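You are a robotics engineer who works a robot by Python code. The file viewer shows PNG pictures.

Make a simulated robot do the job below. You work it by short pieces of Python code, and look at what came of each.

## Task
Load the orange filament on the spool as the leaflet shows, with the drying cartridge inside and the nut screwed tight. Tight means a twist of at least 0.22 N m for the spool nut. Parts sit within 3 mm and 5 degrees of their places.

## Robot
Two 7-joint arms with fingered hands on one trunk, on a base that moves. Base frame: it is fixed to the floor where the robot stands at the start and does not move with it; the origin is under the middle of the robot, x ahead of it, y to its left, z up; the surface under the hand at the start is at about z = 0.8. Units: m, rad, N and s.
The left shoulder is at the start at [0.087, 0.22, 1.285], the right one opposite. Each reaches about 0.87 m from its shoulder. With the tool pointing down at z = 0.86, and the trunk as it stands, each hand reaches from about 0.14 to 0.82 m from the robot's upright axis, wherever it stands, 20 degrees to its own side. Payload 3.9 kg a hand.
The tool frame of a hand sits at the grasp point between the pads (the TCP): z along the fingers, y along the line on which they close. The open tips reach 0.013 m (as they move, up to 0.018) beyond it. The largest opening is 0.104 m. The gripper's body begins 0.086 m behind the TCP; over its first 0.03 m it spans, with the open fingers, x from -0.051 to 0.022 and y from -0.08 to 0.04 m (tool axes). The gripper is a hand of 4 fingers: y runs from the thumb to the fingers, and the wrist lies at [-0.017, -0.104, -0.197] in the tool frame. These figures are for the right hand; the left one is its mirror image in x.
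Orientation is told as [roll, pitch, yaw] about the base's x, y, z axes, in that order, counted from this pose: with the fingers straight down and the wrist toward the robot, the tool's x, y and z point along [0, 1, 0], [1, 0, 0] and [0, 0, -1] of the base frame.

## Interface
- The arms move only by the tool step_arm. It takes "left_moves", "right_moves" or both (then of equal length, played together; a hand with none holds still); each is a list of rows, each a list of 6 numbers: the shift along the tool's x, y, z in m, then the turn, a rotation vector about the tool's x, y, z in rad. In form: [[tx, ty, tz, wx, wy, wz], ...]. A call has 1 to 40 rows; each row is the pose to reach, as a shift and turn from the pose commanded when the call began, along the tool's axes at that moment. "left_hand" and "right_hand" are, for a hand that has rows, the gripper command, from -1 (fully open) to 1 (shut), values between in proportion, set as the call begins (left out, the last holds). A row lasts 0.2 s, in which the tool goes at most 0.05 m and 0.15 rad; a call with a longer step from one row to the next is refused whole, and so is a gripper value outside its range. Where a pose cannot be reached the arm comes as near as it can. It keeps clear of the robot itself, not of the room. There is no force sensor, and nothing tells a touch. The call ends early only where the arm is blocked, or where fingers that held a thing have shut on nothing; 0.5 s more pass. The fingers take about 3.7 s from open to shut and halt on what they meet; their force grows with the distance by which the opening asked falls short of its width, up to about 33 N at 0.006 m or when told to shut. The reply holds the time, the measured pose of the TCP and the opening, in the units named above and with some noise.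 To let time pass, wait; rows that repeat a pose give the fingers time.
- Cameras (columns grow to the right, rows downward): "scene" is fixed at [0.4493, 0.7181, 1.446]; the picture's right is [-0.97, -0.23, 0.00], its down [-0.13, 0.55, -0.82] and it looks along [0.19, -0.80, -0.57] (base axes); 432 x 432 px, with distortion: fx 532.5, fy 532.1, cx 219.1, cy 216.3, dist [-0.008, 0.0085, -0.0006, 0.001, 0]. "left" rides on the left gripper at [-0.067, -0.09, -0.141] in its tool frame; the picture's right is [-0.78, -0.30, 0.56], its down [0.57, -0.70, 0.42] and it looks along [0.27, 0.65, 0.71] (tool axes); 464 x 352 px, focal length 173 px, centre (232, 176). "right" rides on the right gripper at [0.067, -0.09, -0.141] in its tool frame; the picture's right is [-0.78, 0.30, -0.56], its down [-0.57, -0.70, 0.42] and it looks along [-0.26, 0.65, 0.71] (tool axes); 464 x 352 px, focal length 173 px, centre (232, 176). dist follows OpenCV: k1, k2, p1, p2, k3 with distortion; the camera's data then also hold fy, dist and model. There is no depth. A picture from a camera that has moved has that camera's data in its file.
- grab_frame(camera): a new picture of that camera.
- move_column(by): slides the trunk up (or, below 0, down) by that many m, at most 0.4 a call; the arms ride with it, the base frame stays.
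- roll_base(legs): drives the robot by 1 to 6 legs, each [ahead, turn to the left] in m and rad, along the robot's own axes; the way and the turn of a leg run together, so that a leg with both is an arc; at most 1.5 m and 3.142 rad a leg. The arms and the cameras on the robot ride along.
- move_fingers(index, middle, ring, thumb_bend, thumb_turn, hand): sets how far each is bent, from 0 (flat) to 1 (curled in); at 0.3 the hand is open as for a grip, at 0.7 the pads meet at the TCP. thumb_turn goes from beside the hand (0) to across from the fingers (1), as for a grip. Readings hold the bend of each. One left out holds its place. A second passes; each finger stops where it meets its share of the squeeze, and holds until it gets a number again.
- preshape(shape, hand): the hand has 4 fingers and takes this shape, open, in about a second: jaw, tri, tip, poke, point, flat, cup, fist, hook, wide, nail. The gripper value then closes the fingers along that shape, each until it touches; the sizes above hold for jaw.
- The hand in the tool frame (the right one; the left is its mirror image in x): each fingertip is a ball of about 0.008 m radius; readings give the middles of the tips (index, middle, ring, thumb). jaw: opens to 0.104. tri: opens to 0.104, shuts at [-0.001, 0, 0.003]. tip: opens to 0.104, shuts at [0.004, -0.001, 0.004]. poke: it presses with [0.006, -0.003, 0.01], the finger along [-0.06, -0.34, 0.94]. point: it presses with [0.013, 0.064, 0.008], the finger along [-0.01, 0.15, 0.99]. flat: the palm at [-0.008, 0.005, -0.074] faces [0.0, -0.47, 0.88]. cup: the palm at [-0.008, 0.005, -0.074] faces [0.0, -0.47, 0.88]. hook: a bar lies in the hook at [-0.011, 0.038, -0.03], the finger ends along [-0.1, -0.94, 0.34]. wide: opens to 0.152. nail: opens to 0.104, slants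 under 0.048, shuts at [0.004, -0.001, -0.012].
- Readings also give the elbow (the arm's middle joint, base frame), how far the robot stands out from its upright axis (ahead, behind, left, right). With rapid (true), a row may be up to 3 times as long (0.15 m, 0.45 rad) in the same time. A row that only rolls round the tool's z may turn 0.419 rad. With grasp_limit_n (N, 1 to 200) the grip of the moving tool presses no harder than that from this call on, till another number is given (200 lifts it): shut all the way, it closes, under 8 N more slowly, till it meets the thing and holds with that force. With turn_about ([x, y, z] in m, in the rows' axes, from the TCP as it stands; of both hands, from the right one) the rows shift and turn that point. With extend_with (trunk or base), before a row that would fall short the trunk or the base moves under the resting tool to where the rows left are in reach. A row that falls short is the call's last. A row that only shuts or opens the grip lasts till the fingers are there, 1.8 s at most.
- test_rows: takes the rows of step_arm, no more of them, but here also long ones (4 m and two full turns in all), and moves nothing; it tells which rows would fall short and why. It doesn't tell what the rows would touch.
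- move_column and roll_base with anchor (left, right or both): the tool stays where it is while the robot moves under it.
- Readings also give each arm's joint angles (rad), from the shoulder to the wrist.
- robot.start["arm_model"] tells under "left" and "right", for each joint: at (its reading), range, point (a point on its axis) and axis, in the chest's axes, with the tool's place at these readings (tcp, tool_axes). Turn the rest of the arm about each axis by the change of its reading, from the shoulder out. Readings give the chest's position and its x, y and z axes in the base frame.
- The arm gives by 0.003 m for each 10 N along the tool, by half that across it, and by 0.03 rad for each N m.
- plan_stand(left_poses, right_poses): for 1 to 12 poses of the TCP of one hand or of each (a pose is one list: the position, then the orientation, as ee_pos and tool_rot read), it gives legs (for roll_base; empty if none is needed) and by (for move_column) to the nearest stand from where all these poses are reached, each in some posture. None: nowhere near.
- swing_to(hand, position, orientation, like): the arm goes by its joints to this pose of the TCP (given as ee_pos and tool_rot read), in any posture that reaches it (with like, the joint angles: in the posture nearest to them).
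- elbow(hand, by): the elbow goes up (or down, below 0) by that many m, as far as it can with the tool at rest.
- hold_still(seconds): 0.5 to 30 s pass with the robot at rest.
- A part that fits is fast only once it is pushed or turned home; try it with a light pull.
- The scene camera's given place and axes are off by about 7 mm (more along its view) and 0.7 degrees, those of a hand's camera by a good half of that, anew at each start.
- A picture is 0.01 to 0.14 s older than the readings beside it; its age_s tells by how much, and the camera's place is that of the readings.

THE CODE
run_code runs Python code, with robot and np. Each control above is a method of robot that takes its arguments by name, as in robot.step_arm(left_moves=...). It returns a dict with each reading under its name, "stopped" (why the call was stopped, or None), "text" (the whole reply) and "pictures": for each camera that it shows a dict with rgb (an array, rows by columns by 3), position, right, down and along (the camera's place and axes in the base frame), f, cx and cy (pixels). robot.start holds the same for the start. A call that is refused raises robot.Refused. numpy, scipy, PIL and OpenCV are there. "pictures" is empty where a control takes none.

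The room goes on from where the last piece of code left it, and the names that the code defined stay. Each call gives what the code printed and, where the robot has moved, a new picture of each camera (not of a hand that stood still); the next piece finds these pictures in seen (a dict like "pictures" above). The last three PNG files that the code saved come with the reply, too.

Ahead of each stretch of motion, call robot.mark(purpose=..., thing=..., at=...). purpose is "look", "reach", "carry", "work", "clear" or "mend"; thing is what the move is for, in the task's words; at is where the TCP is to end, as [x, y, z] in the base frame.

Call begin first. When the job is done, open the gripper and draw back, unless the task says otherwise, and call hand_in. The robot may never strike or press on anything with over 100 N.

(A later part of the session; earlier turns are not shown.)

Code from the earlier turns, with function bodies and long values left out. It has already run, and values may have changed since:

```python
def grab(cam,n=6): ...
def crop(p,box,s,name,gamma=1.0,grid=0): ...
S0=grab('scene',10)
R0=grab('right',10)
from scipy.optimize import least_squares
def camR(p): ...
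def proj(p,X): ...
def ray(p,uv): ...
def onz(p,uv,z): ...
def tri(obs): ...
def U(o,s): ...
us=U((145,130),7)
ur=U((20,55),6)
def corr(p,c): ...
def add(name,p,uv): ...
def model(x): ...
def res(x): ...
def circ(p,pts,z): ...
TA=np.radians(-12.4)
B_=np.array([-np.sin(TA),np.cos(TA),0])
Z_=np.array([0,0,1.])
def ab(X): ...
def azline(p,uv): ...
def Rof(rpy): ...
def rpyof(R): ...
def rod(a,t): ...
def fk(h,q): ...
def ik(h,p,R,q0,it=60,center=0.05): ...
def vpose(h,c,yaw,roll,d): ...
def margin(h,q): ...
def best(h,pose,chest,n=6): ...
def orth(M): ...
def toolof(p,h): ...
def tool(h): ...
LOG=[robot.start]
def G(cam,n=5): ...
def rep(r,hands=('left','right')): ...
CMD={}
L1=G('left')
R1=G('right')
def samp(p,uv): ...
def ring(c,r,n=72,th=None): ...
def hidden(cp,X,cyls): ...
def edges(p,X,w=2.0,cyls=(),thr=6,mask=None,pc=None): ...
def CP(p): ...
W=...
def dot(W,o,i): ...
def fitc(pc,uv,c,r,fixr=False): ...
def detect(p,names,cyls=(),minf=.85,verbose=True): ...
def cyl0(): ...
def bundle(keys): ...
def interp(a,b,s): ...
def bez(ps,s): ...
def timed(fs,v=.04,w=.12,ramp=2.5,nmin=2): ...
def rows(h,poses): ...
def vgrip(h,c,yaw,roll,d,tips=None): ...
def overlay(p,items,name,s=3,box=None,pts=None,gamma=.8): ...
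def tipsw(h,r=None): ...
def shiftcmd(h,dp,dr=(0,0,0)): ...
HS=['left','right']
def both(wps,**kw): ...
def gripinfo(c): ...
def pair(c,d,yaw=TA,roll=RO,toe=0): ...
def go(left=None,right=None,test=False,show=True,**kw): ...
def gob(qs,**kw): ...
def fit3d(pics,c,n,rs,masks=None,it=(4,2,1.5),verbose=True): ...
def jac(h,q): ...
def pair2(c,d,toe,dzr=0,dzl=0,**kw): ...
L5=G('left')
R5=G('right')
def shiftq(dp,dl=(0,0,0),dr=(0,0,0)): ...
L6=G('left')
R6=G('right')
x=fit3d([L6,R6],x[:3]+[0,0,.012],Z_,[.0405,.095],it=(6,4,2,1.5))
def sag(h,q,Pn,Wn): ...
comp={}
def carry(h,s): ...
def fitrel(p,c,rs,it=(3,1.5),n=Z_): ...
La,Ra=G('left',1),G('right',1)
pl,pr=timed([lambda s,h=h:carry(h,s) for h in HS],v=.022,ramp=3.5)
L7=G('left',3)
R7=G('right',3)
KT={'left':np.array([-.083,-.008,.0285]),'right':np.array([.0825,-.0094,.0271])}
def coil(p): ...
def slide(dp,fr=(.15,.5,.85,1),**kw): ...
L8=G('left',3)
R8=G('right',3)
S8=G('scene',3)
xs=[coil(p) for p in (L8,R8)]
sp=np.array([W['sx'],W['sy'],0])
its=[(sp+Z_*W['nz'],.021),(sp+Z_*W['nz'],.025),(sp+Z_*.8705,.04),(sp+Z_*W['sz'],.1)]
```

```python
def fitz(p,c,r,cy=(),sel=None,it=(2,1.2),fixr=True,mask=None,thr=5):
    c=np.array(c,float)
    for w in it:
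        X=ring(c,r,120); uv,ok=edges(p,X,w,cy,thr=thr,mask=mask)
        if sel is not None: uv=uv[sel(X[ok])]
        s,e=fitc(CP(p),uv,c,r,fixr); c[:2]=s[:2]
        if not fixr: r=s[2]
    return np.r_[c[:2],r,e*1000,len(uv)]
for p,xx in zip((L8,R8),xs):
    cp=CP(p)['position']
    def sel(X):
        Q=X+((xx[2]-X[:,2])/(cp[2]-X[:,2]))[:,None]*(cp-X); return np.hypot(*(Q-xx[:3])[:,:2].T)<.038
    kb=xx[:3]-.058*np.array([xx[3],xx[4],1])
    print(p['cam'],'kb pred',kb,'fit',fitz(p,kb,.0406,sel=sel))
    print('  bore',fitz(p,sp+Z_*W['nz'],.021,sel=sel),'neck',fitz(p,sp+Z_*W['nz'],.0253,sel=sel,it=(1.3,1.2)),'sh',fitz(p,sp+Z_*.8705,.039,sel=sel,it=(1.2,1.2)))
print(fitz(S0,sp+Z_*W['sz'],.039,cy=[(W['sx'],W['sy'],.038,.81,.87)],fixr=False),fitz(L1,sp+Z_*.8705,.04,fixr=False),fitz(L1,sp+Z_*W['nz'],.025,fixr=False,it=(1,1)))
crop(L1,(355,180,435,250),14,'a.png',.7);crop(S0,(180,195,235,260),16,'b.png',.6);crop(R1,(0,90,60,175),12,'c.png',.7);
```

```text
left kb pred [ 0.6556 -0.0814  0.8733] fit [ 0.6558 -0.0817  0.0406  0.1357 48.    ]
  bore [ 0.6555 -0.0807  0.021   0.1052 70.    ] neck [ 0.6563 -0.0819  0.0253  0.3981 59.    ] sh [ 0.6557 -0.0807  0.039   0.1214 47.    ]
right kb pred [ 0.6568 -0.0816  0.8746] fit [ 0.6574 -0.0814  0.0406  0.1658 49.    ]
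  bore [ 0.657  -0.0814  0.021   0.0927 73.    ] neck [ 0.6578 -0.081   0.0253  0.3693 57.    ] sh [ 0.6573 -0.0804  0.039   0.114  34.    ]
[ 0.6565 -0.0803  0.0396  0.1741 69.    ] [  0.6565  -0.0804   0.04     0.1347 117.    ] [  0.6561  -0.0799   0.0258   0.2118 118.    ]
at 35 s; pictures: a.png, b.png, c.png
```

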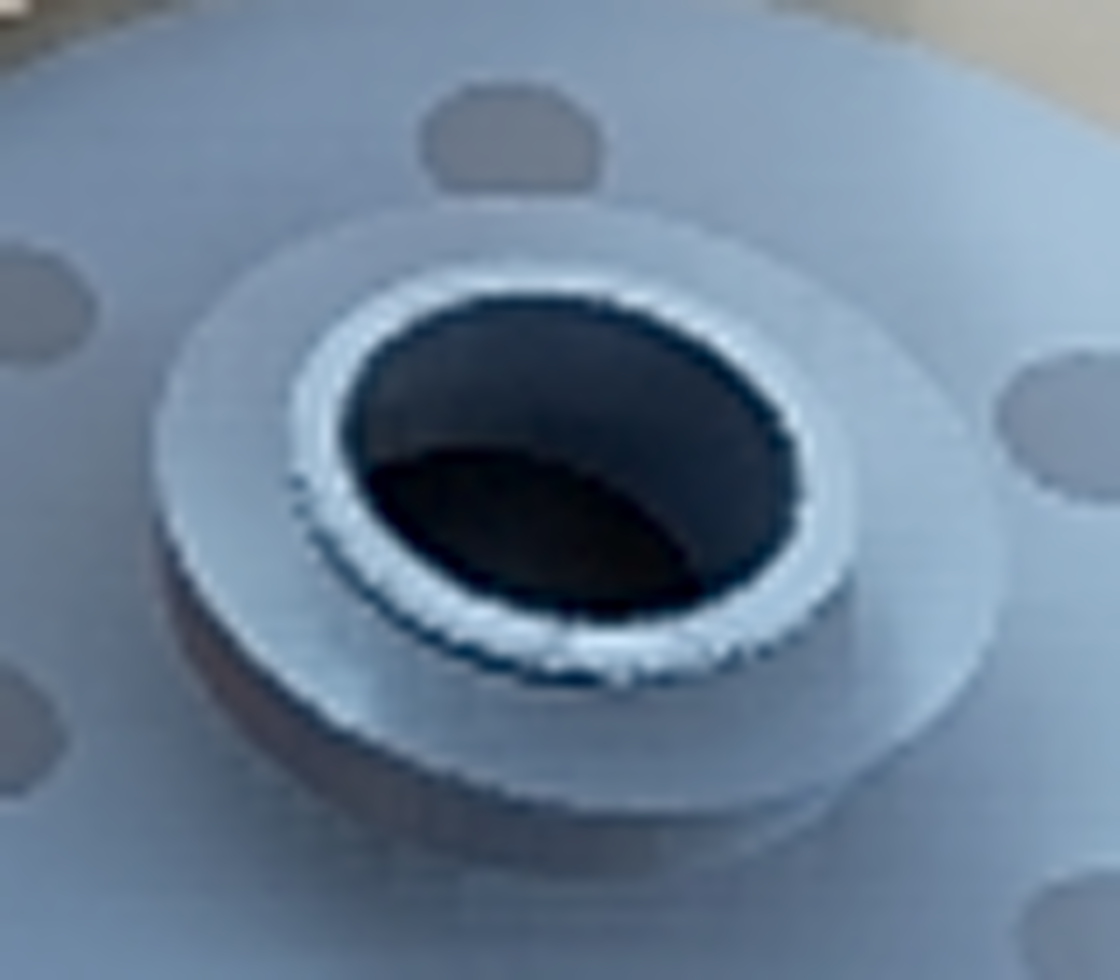

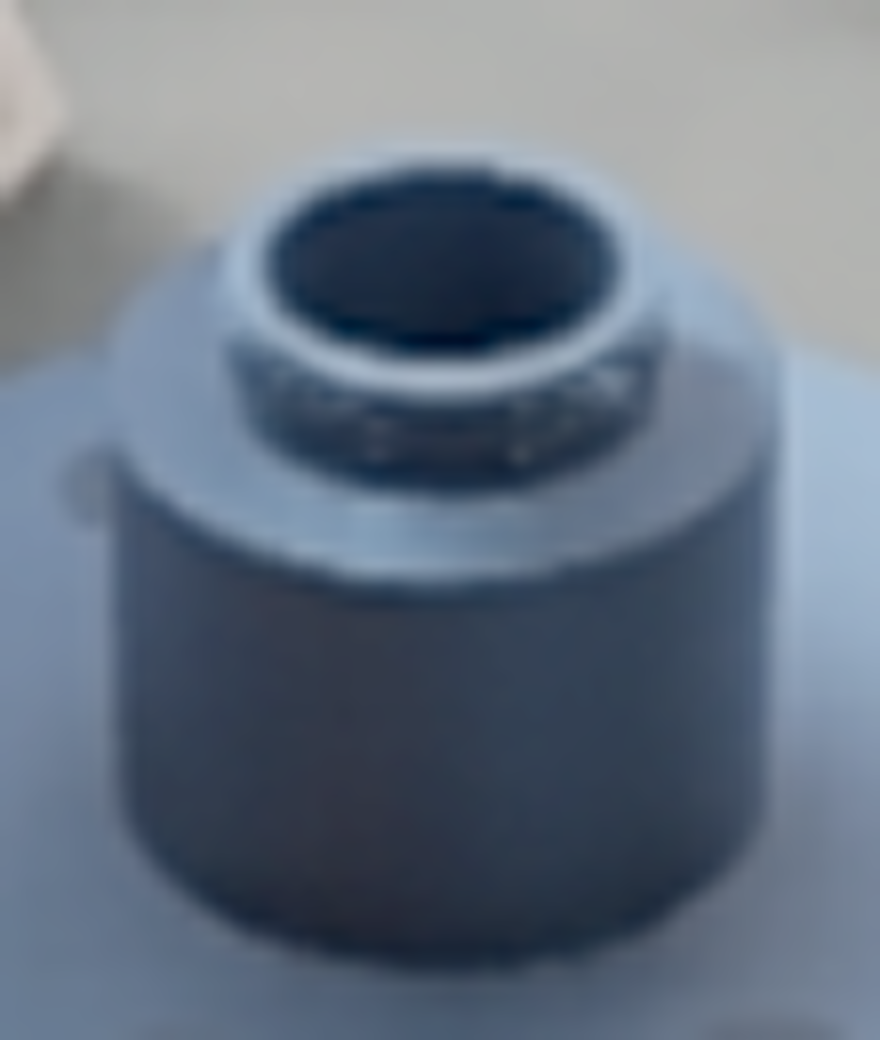

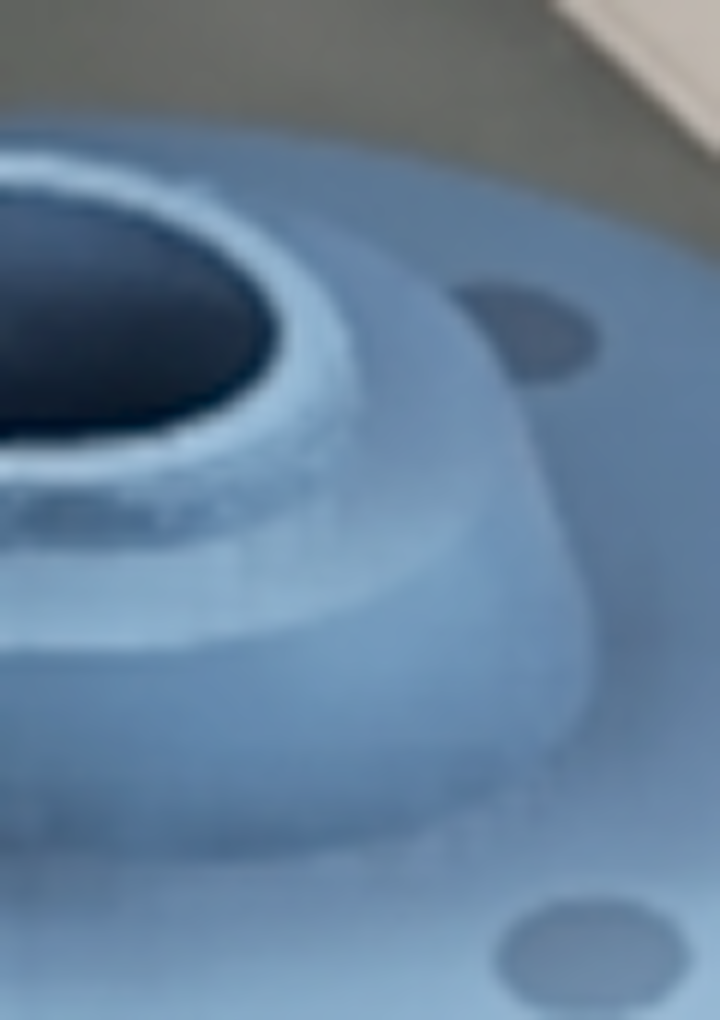

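```python
dl=np.array([0,0,-.0008]);dr=-dl
r=gob([shiftq(np.array([-.0002,.0011,z]),dl,dr) for z in (-.0005,-.002,-.004,-.007,-.0105,-.014)])
L9=G('left',2);R9=G('right',2)
xs=[coil(p) for p in (L9,R9)]
```

```text
t 38.8 stopped None chest [0.163, -0.001, 1.2768]
left pos [0.671  0.0038 0.9021] rpy [-28.89   2.68  -5.22] w 0.0916 bend [0.33, 0.3, 0.3, 0.39, 0.98]
   err mm [ 6.5 11.1 -3.4] rot mrad [19.   5.9 33.6] read [0.6724, 0.0041, 0.9016] [-0.505, 0.046, -0.091]
   tips [[-0.0119, 0.0571, 0.0027], [0.0105, 0.06, 0.0035], [0.0346, 0.0606, -0.0003], [0.0003, -0.0595, 0.0015]]
   q [0.284, 0.627, -0.84, 1.997, 0.358, -0.949, 1.171] elbow [0.3369, 0.3718, 1.0464]
right pos [ 0.6392 -0.1646  0.9017] rpy [ 28.91   1.75 -18.02] w 0.0912 bend [0.34, 0.3, 0.3, 0.4, 0.97]
   err mm [  1.  -10.6  -5.1] rot mrad [-17.3   7.3 -10.2] read [0.6398, -0.1642, 0.9028] [0.506, 0.03, -0.314]
   tips [[0.0116, 0.0552, 0.0041], [-0.01, 0.0594, 0.0042], [-0.0352, 0.0604, 0.0001], [0.0003, -0.0612, 0.0009]]
   q [0.007, 1.082, -0.759, 2.22, 0.089, -0.824, 1.738] elbow [0.2539, -0.4656, 1.123]
left c [ 0.6561 -0.0815  0.919 ] tilt [0.49 0.71] in tool mm [-83.57  -7.89  27.31]
right c [ 0.6568 -0.0802  0.9176] tilt [-0.02  0.8 ] in tool mm [82.56 -9.84 27.78]
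at 39 s; pictures: scene, right, left
```

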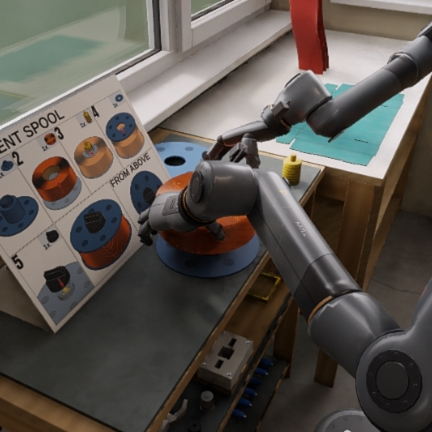

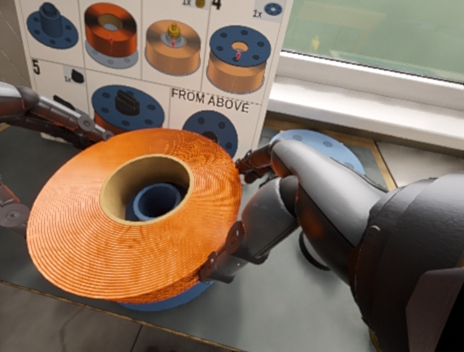

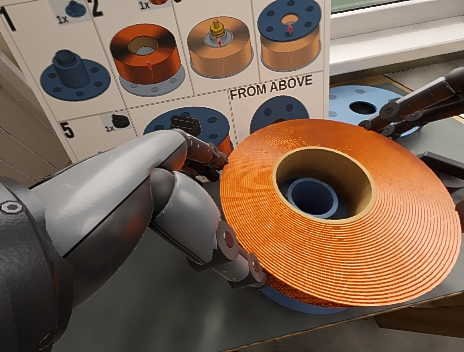

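```python
dl=np.array([0,0,.0004]);dr=-dl
r=gob([shiftq(np.array([0,.0003,z]),dl,dr) for z in (-.003,-.009,-.017,-.025,-.033,-.040,-.045,-.048,-.051,-.053)])
L10=G('left',3);R10=G('right',3)
xs=[coil(p) for p in (L10,R10)]
for p in (L10,R10): detect(p,['bore'])
u3=U((355,180),14)
for z in [.81,.82,.83,.84]: print('floor',z,np.hypot(*(onz(CP(L1),[u3(*q) for q in [(372,475),(480,450),(600,485),(700,585)]],z)-sp)[:,:2].T))
crop(R1,(85,185,165,305),10,'a.png',.9,10);
```

```text
t 43.2 stopped None chest [0.163, 0.0002, 1.2774]
left pos [0.671  0.0036 0.8547] rpy [-29.23   2.38  -5.37] w 0.0921 bend [0.33, 0.3, 0.3, 0.37, 0.97]
   err mm [ 6.5 10.6  1.8] rot mrad [12.6  1.4 31.2] read [0.672, 0.0038, 0.8531] [-0.51, 0.039, -0.093]
   tips [[-0.0119, 0.0571, 0.0027], [0.0105, 0.06, 0.0035], [0.0346, 0.0606, -0.0003], [-0.001, -0.0592, 0.001]]
   q [0.246, 0.578, -0.869, 1.866, 0.305, -0.824, 1.143] elbow [0.327, 0.3606, 1.0347]
right pos [ 0.6382 -0.1653  0.8521] rpy [ 29.22   1.53 -17.96] w 0.0912 bend [0.34, 0.3, 0.3, 0.4, 0.97]
   err mm [  0.1 -11.5  -1.3] rot mrad [-13.3   1.9  -9.3] read [0.639, -0.1647, 0.8518] [0.51, 0.025, -0.314]
   tips [[0.0116, 0.0552, 0.0041], [-0.01, 0.0594, 0.0042], [-0.0352, 0.0604, 0.0001], [0.0003, -0.0612, 0.0009]]
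   q [-0.017, 0.983, -0.803, 2.065, -0.021, -0.721, 1.745] elbow [0.2463, -0.4536, 1.0979]
left c [ 0.6559 -0.0818  0.8712] tilt [0.06 0.09] in tool mm [-83.32  -7.75  28.16]
right c [ 0.6557 -0.0817  0.8704] tilt [-0.25 -0.16] in tool mm [82.81 -9.64 25.71]
left bore [ 0. -2.] r 21.3 e 0.06
right bore [-0.6 -0.6] r 20.9 e 0.08
floor 0.81 [0.0213 0.0216 0.0212 0.0217]
floor 0.82 [0.0197 0.0188 0.0183 0.0201]
floor 0.83 [0.0184 0.0161 0.0154 0.0187]
floor 0.84 [0.0174 0.0135 0.0126 0.0177]
at 44 s; pictures: scene, right, left, a.png
```

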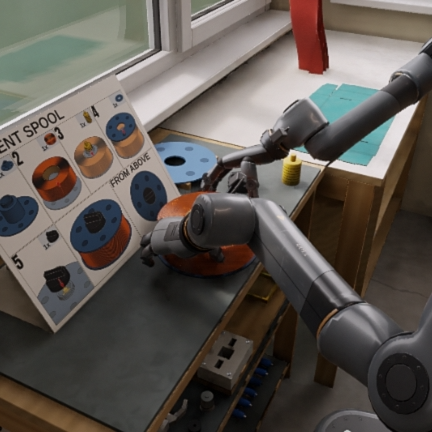

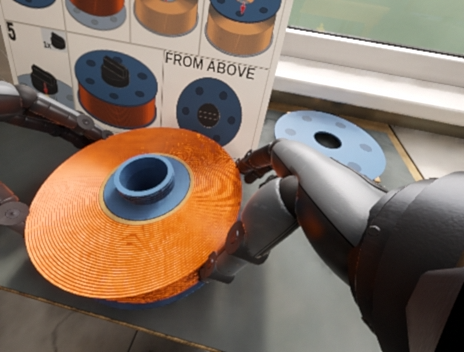

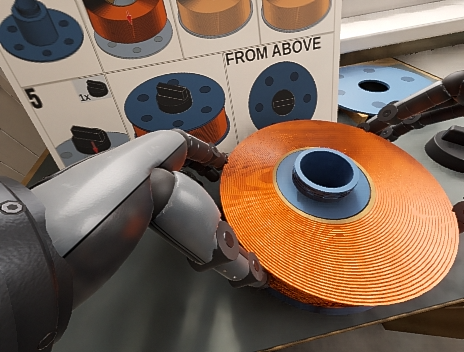

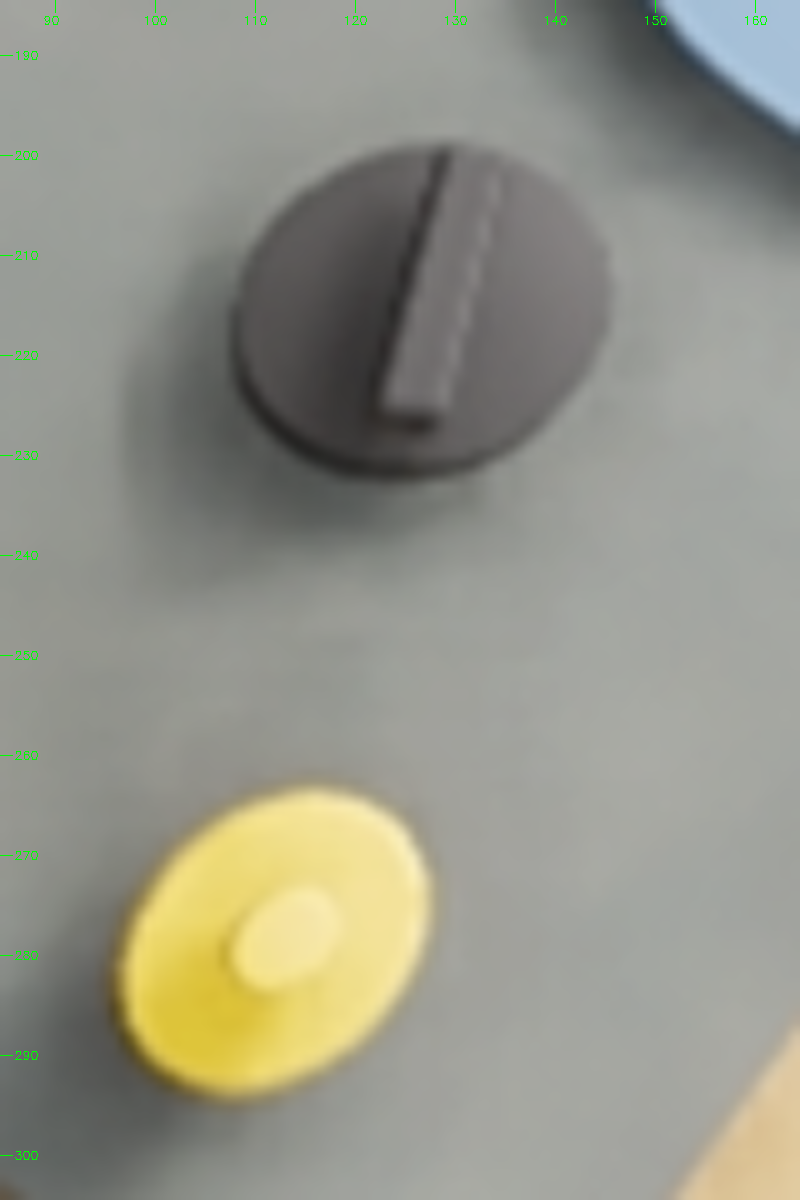

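```python
u4=U((85,185),10)
print('knob',tri([(CP(S0),us(1040,173)),(CP(R0),ur(893,855)),(CP(R1),u4(286,938))]))
for z in [.861,.864,.867]:
    print(z,fitz(R1,[.529,-.357,z],.02,fixr=False,it=(3,2,1.5)),fitz(R0,[.529,-.357,z],.02,fixr=False),circ(CP(S0),[us(*q) for q in [(968,215),(1033,246),(1098,217),(1000,190),(1070,192)]],z))
print('knob r',circ(CP(R1),[u4(*q) for q in [(229,950),(262,900),(308,886),(341,922),(312,974),(264,991)]],.88))
print('wing',onz(CP(R1),[u4(*q) for q in [(452,147),(510,152),(443,415),(383,411)]],.846))
print('nut',fitz(R1,[.635,-.313,.827],.033,fixr=False))
ch=np.array(LOG[-1]['chest position']); q0=np.array(LOG[-1]['right_joint angles'])
for dz in [0,.06]:
  for yaw in [-12,20,50,78]:
    print(dz,yaw,[ (lambda t:(t[0].round(2),round(t[1],4)))(ik('right',np.array(p)-ch-Z_*dz,Rof([0,0,np.radians(yaw)]),q0)) for p in ([.529,-.357,.878],[.529,-.357,.98])])
  print('flange',ik('right',np.array([.747,-.368,.83])-ch-Z_*dz,Rof([0,0,np.radians(18)]),q0))
```

```text
knob (array([ 0.5297, -0.3574,  0.8776]), [array([0.2, 0.5]), array([ 1. , -0.6]), array([-1. ,  0.7])])
0.861 [  0.5313  -0.3583   0.0204   0.183  120.    ] [  0.5321  -0.358    0.0203   0.1683 120.    ] [ 0.5311 -0.3614  0.0206  0.0007]
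0.864 [  0.5313  -0.3581   0.0202   0.1987 120.    ] [  0.5307  -0.3579   0.0201   0.1821 120.    ] [ 0.5307 -0.3558  0.0205  0.0007]
0.867 [  0.5312  -0.358    0.02     0.192  120.    ] [  0.5294  -0.3577   0.02     0.1682 120.    ] [ 0.5302 -0.3503  0.0204  0.0007]
knob r [ 0.5309 -0.3579  0.0069  0.0001]
wing [[ 0.6568 -0.2978  0.846 ]
 [ 0.6618 -0.3071  0.846 ]
 [ 0.6123 -0.3284  0.846 ]
 [ 0.6081 -0.3193  0.846 ]]
nut [  0.633   -0.3129   0.0344   0.3993 120.    ]
0 -12 [(array([-0.41,  1.76, -0.64,  2.3 , -0.16, -0.67,  1.95]), np.float64(0.0)), (array([ 0.36,  2.25, -1.3 ,  2.49, -0.06, -0.52,  2.07]), np.float64(0.0464))]
0 20 [(array([-0.73,  1.73, -0.26,  2.13, -0.24, -0.14,  1.55]), np.float64(0.0)), (array([ 0.76,  2.23, -1.68,  2.38, -0.27, -0.  ,  1.7 ]), np.float64(0.0))]
0 50 [(array([ 0.04,  1.85, -1.03,  2.02, -0.1 ,  0.27,  1.09]), np.float64(0.0)), (array([ 0.29,  2.19, -1.18,  2.22, -0.01,  0.39,  1.16]), np.float64(0.0))]
0 78 [(array([ 0.25,  1.72, -1.1 ,  1.78, -0.55,  0.71,  1.15]), np.float64(0.0)), (array([ 0.28,  2.02, -1.02,  1.97, -0.41,  0.8 ,  1.18]), np.float64(0.0))]
flange (array([ 0.5275,  1.2517, -1.0874,  1.6014,  0.9964, -0.404 ,  0.3942]), np.float64(2.5536050938992483e-16), array([ 0.1874, -0.4787, -0.0817]))
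0.06 -12 [(array([-0.42,  1.41, -0.63,  2.13, -0.18, -0.69,  1.67]), np.float64(0.0)), (array([ 0.04,  2.01, -1.08,  2.42, -0.19, -0.62,  2.13]), np.float64(0.0))]
0.06 20 [(array([-0.39,  1.53, -0.64,  2.01, -0.19, -0.17,  1.35]), np.float64(0.0)), (array([ 1.43,  2.07, -2.43,  2.18, -0.69, -0.03,  1.99]), np.float64(0.0))]
0.06 50 [(array([ 0.08,  1.65, -1.12,  1.86, -0.19,  0.25,  1.08]), np.float64(0.0)), (array([ 0.09,  2.  , -1.05,  2.13,  0.02,  0.3 ,  1.05]), np.float64(0.0))]
0.06 78 [(array([ 0.26,  1.56, -1.17,  1.63, -0.59,  0.68,  1.1 ]), np.float64(0.0)), (array([ 0.24,  1.84, -1.05,  1.87, -0.51,  0.74,  1.17]), np.float64(0.0))]
flange (array([ 0.572 ,  1.1308, -1.237 ,  1.4154,  0.9446, -0.2723,  0.4329]), np.float64(2.5602851169269854e-15), array([ 0.206 , -0.4598, -0.1075]))
at 44 s; pictures: none, as the robot has not moved
```

```python
W['sx'],W['sy']=.6562,-.0816
sp=np.array([W['sx'],W['sy'],0])
CT=np.array([.531,-.358,.8775]); YC=np.radians(25); RC=Rof([0,0,YC])
lw=vgrip('left',sp+Z_*.905,TA,np.radians(22),.118)
rw=(CMD['right'][0]-.055*B_+Z_*.05,interp(CMD['right'],(CT,RC),.15)[1])
robot.mark(purpose='clear',thing='orange filament',at=list(map(float,rw[0])))
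qs=[shiftq(np.zeros(3),B_*d,-B_*d) for d in (.004,.010,.018)]
pl,pr=timed([lambda s:bez([qs[-1]['left'],(qs[-1]['left'][0]+B_*.025,CMD['left'][1]),lw],s),lambda s:bez([qs[-1]['right'],(qs[-1]['right'][0]-B_*.022,CMD['right'][1]),rw],s)],v=.02,ramp=1.3)
r=go([q['left'] for q in qs]+pl,[q['right'] for q in qs]+pr)
L11=G('left');R11=G('right')
robot.mark(purpose='reach',thing='drying cartridge',at=[.531,-.358,.877])
r=robot.preshape(shape='tri',hand='right'); rep(r,['right'])
tgt=(CT+Z_*.03,RC)
pr,=timed([lambda s:bez([CMD['right'],(CT+[.02,.03,.06],RC),tgt],s)],v=.035)
go(right=pr,test=True)
```

```text
t 45.9 stopped None chest [0.1627, 0.0004, 1.2771]
left pos [0.6827 0.04   0.9058] rpy [-22.14   1.67  -6.71] w 0.0999 bend [0.3, 0.3, 0.3, 0.11, 0.97]
   err mm [-0.2  0.   1.5] rot mrad [-2.4  4.7 -4. ] read [0.6837, 0.0411, 0.9053] [-0.385, 0.03, -0.116]
   tips [[-0.0116, 0.0586, 0.0029], [0.0105, 0.06, 0.0035], [0.0346, 0.0606, -0.0003], [-0.001, -0.0592, 0.001]]
   q [0.339, 0.714, -0.843, 2.011, 0.396, -0.991, 1.122] elbow [0.3507, 0.3887, 1.0682]
right pos [ 0.6274 -0.2065  0.9018] rpy [ 25.77  -0.18 -10.96] w 0.0994 bend [0.31, 0.3, 0.3, 0.33, 0.98]
   err mm [ 1.1  1.  -1.6] rot mrad [ 0.8 -3.2  4. ] read [0.6288, -0.2069, 0.9024] [0.449, -0.005, -0.192]
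   tips [[0.0118, 0.0572, 0.0029], [-0.01, 0.0594, 0.0042], [-0.0352, 0.0604, 0.0001], [0.0007, -0.0595, 0.0007]]
   q [-0.024, 1.29, -0.744, 2.225, 0.147, -0.63, 1.688] elbow [0.2472, -0.4969, 1.1762]
t 46.8 stopped None chest [0.1626, 0.0004, 1.2771]
right pos [ 0.6275 -0.2063  0.9017] rpy [ 25.8   -0.17 -11.  ] w 0.1029 bend [0.31, 0.3, 0.93, 0.3, 0.98]
   err mm [ 1.2  1.1 -1.8] rot mrad [ 1.3 -3.   3.3] read [0.6288, -0.2068, 0.9022] [0.449, -0.005, -0.194]
   tips [[0.0118, 0.0572, 0.0029], [-0.01, 0.0594, 0.0042], [-0.0302, -0.0072, -0.0511], [0.0007, -0.0595, 0.0007]]
   q [-0.024, 1.29, -0.744, 2.224, 0.145, -0.63, 1.688] elbow [0.2472, -0.4969, 1.1762]
9 every row is in reach
right fingertips at the last pose, as now bent (base frame): [[0.58, -0.323, 0.904], [0.592, -0.342, 0.903], [0.539, -0.388, 0.958], [0.479, -0.383, 0.906]]
at 47 s; pictures: scene, right, left
```

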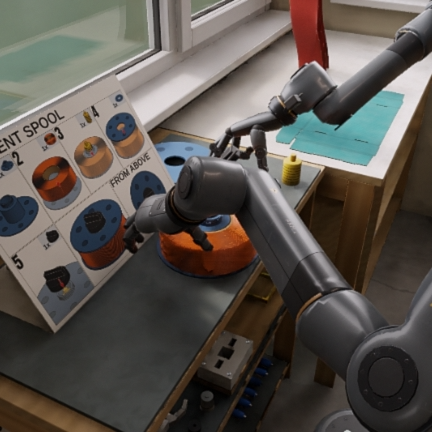

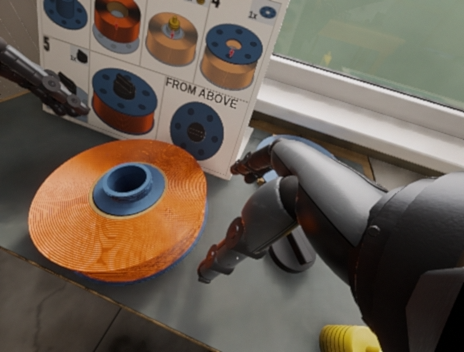

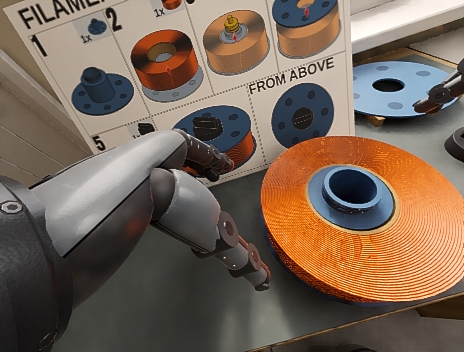

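```python
r=go(right=pr,right_hand=0.25)
R12=G('right');S12=G('scene')
T=tipsw('right')
its=[(CT,.007),(CT-Z_*.014,.02),(CT-Z_*.069,.02)]
overlay(R12,its,'a.png',8,(170,150,300,290),T)
overlay(S12,its,'b.png',12,(255,110,330,195),T)
```

```text
t 49.5 stopped None chest [0.1629, -0.0004, 1.2751]
right pos [ 0.534  -0.3584  0.9077] rpy [-0.25 -0.04 24.9 ] w 0.0382 bend [0.55, 0.55, 0.95, 0.55, 1.0]
   err mm [ 3.  -0.4  0.2] rot mrad [-3.6 -2.4 -1.8] read [0.5335, -0.3581, 0.9066] [-0.005, 0.002, 0.438]
   tips [[0.0091, 0.0268, 0.0038], [-0.0111, 0.0265, 0.004], [-0.03, -0.0074, -0.0539], [0.0003, -0.0271, 0.0034]]
   q [-0.953, 1.719, 0.147, 2.002, -1.121, 0.171, 2.429] elbow [0.2009, -0.5085, 1.3251]
at 50 s; pictures: scene, right, a.png, b.png
```

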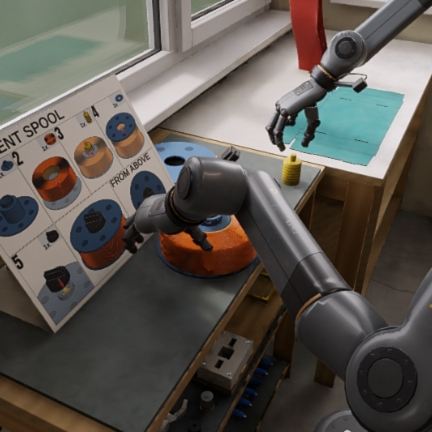

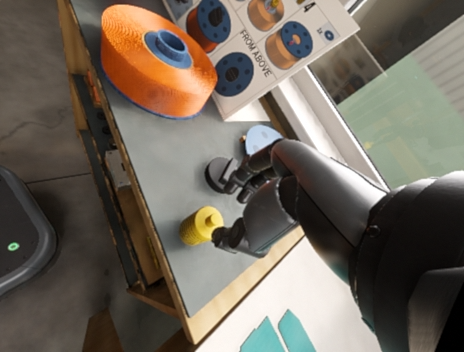

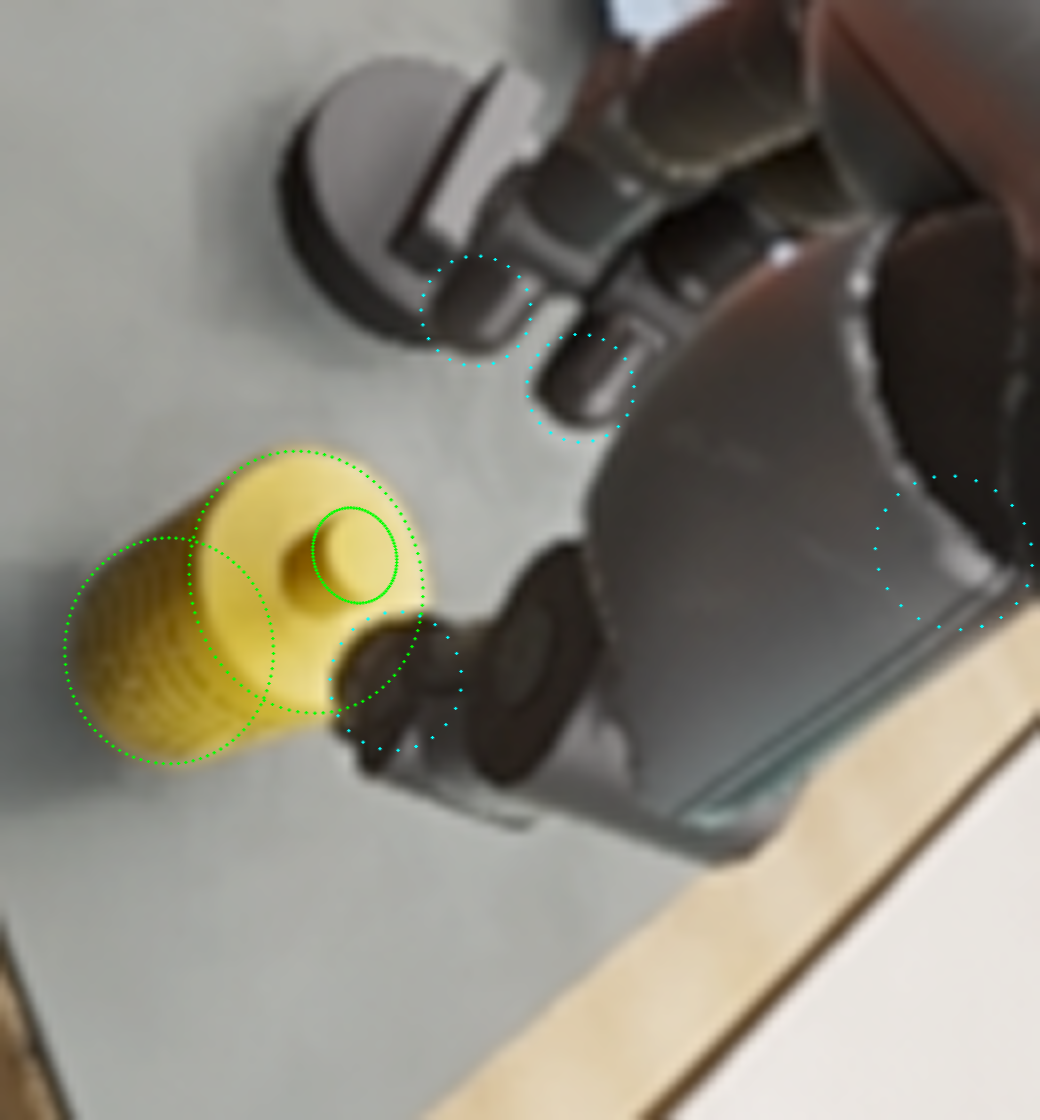

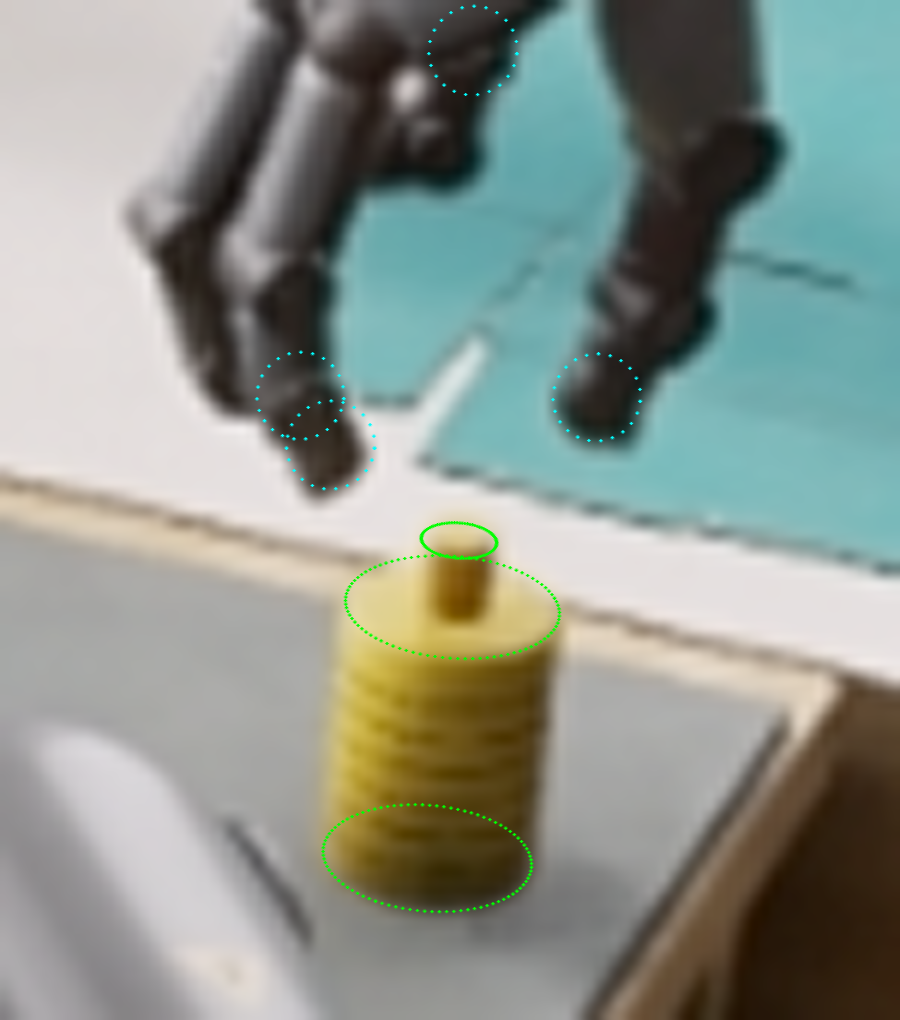

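```python
HMc=[np.array([(464,165),(385,183),(285,134),(265,138),(235,165),(220,188),(232,204),(240,210),(238,218),(228,227),(215,225),(208,236),(214,250),(262,262),(296,236),(345,290),(362,352),(464,352)],np.int32)]
f=fitz(R12,CT-Z_*.014,.0202,mask=HMc); print(f)
ctr=np.r_[(f[:2]+CT[:2])/2,.878]
tgt=(ctr-RC@np.array([-.001,.002,0])-np.array([.0024,-.0003,0]),RC)
pr,=timed([lambda s:bez([CMD['right'],(tgt[0]+Z_*.012,RC),tgt],s)],v=.012,ramp=2)
r=go(right=pr,right_hand=0.48)
R13=G('right',3); f=fitz(R13,CT-Z_*.014,.0202,mask=HMc); tp,R=toolof(R13,'right'); print(f,R.T@(np.r_[f[:2],.8635]-tp))
T=tipsw('right');overlay(R13,its,'a.png',8,(170,150,300,290),T);overlay(G('scene'),its,'b.png',12,(255,110,330,195),T)
```

```text
[ 0.5325 -0.3593  0.0202  0.4721 90.    ]
t 50.9 stopped None chest [0.1616, -0.0006, 1.2758]
right pos [ 0.5291 -0.3583  0.8775] rpy [-0.19 -0.02 24.94] w 0.0262 bend [0.6, 0.6, 0.95, 0.6, 1.0]
   err mm [ 2.  -0.  -0.5] rot mrad [-2.8 -1.7 -1.1] read [0.529, -0.3587, 0.8778] [-0.005, 0.0, 0.438]
   tips [[0.0091, 0.0209, 0.0039], [-0.011, 0.0211, 0.0043], [-0.03, -0.0074, -0.0539], [0.0005, -0.0227, 0.0032]]
   q [-0.691, 1.686, -0.168, 1.97, -1.133, 0.131, 2.388] elbow [0.2047, -0.5096, 1.3015]
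[ 0.5309 -0.3561  0.0202  0.2074 41.    ] [0.0013 0.0026 0.0139]
at 51 s; pictures: scene, right, a.png, b.png
```

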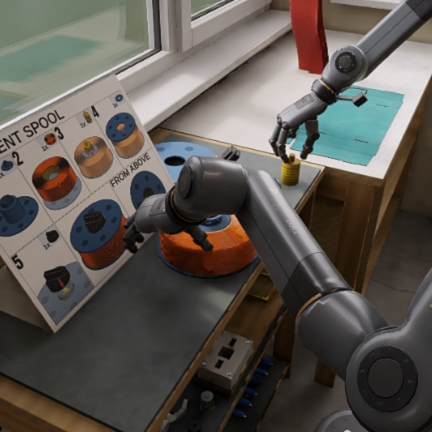

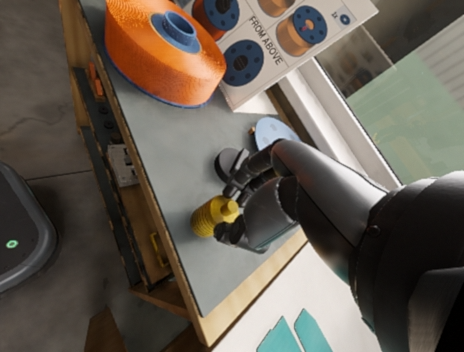

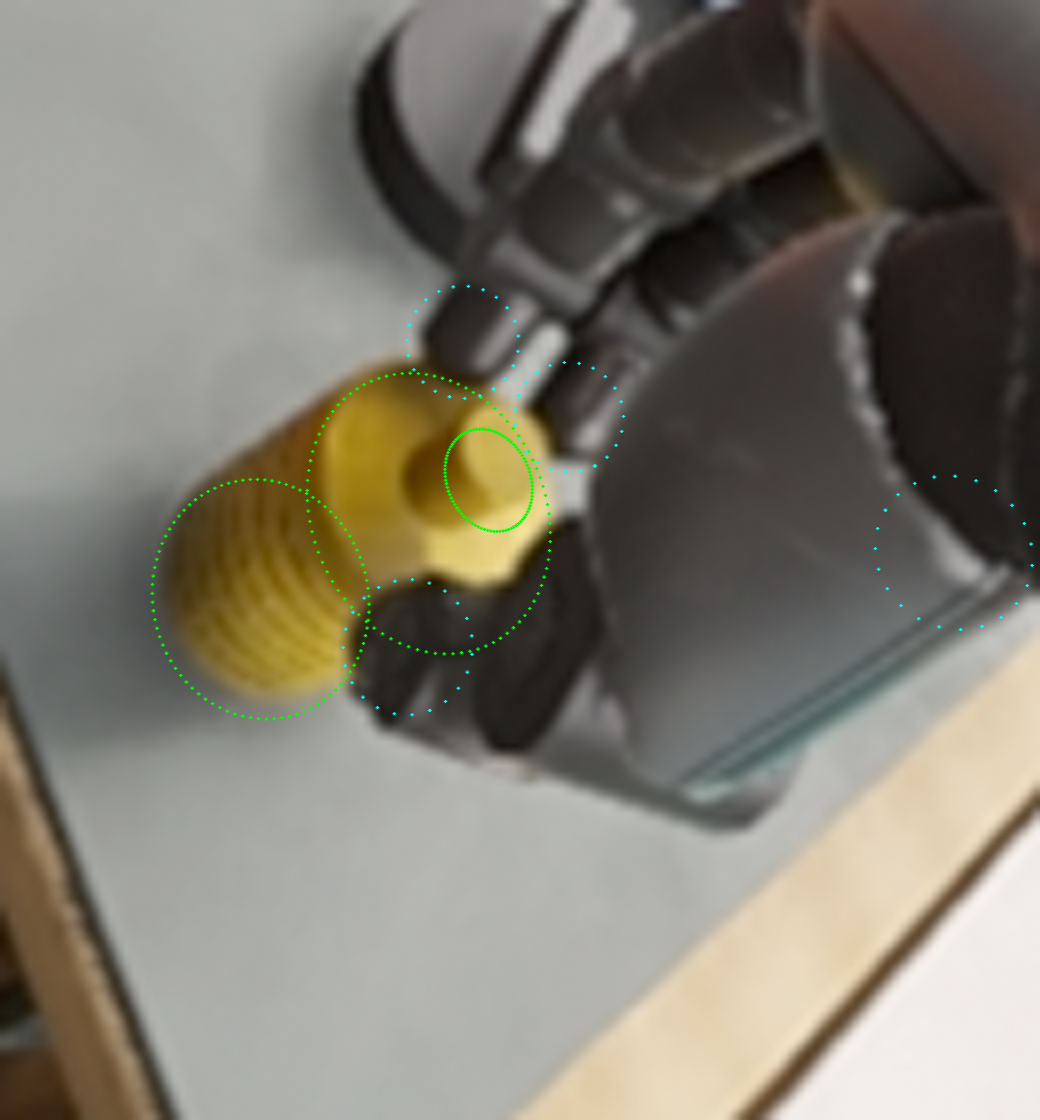

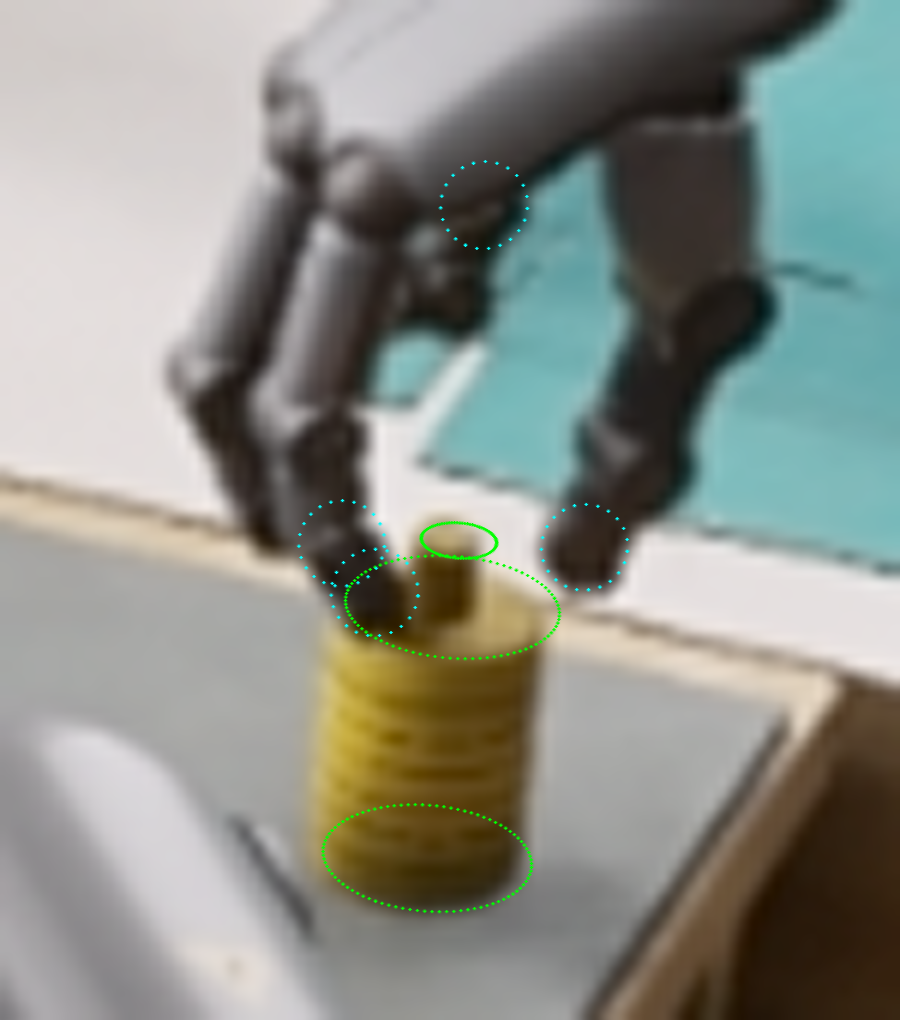

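```python
g=(CMD['right'][0]+RC@np.array([0,.0025,-.0015]),RC)
r=go(right=[g,g],show=False)
r=go(right=[g],right_hand=1,grasp_limit_n=10)
R14=G('right',3);T=tipsw('right');overlay(R14,[],'a.png',8,(170,150,300,290),T);overlay(G('scene'),its,'b.png',12,(255,110,330,195),T)
```

```text
t 53.1 stopped None chest [0.1615, -0.0004, 1.2758]
right pos [ 0.5299 -0.3591  0.8787] rpy [-0.19 -0.04 24.98] w 0.0049 bend [0.65, 0.7, 0.98, 0.69, 1.0]
   err mm [ 0.5 -1.9 -0.8] rot mrad [-2.7 -2.1 -0.3] read [0.5306, -0.3578, 0.8796] [-0.005, 0.0, 0.438]
   tips [[0.0081, 0.0142, 0.0045], [-0.0106, 0.0082, 0.0026], [-0.0303, -0.0063, -0.0578], [0.0002, -0.0101, 0.0027]]
   q [-0.684, 1.693, -0.169, 1.97, -1.129, 0.133, 2.395] elbow [0.2027, -0.5088, 1.304]
at 53 s; pictures: scene, right, a.png, b.png
```

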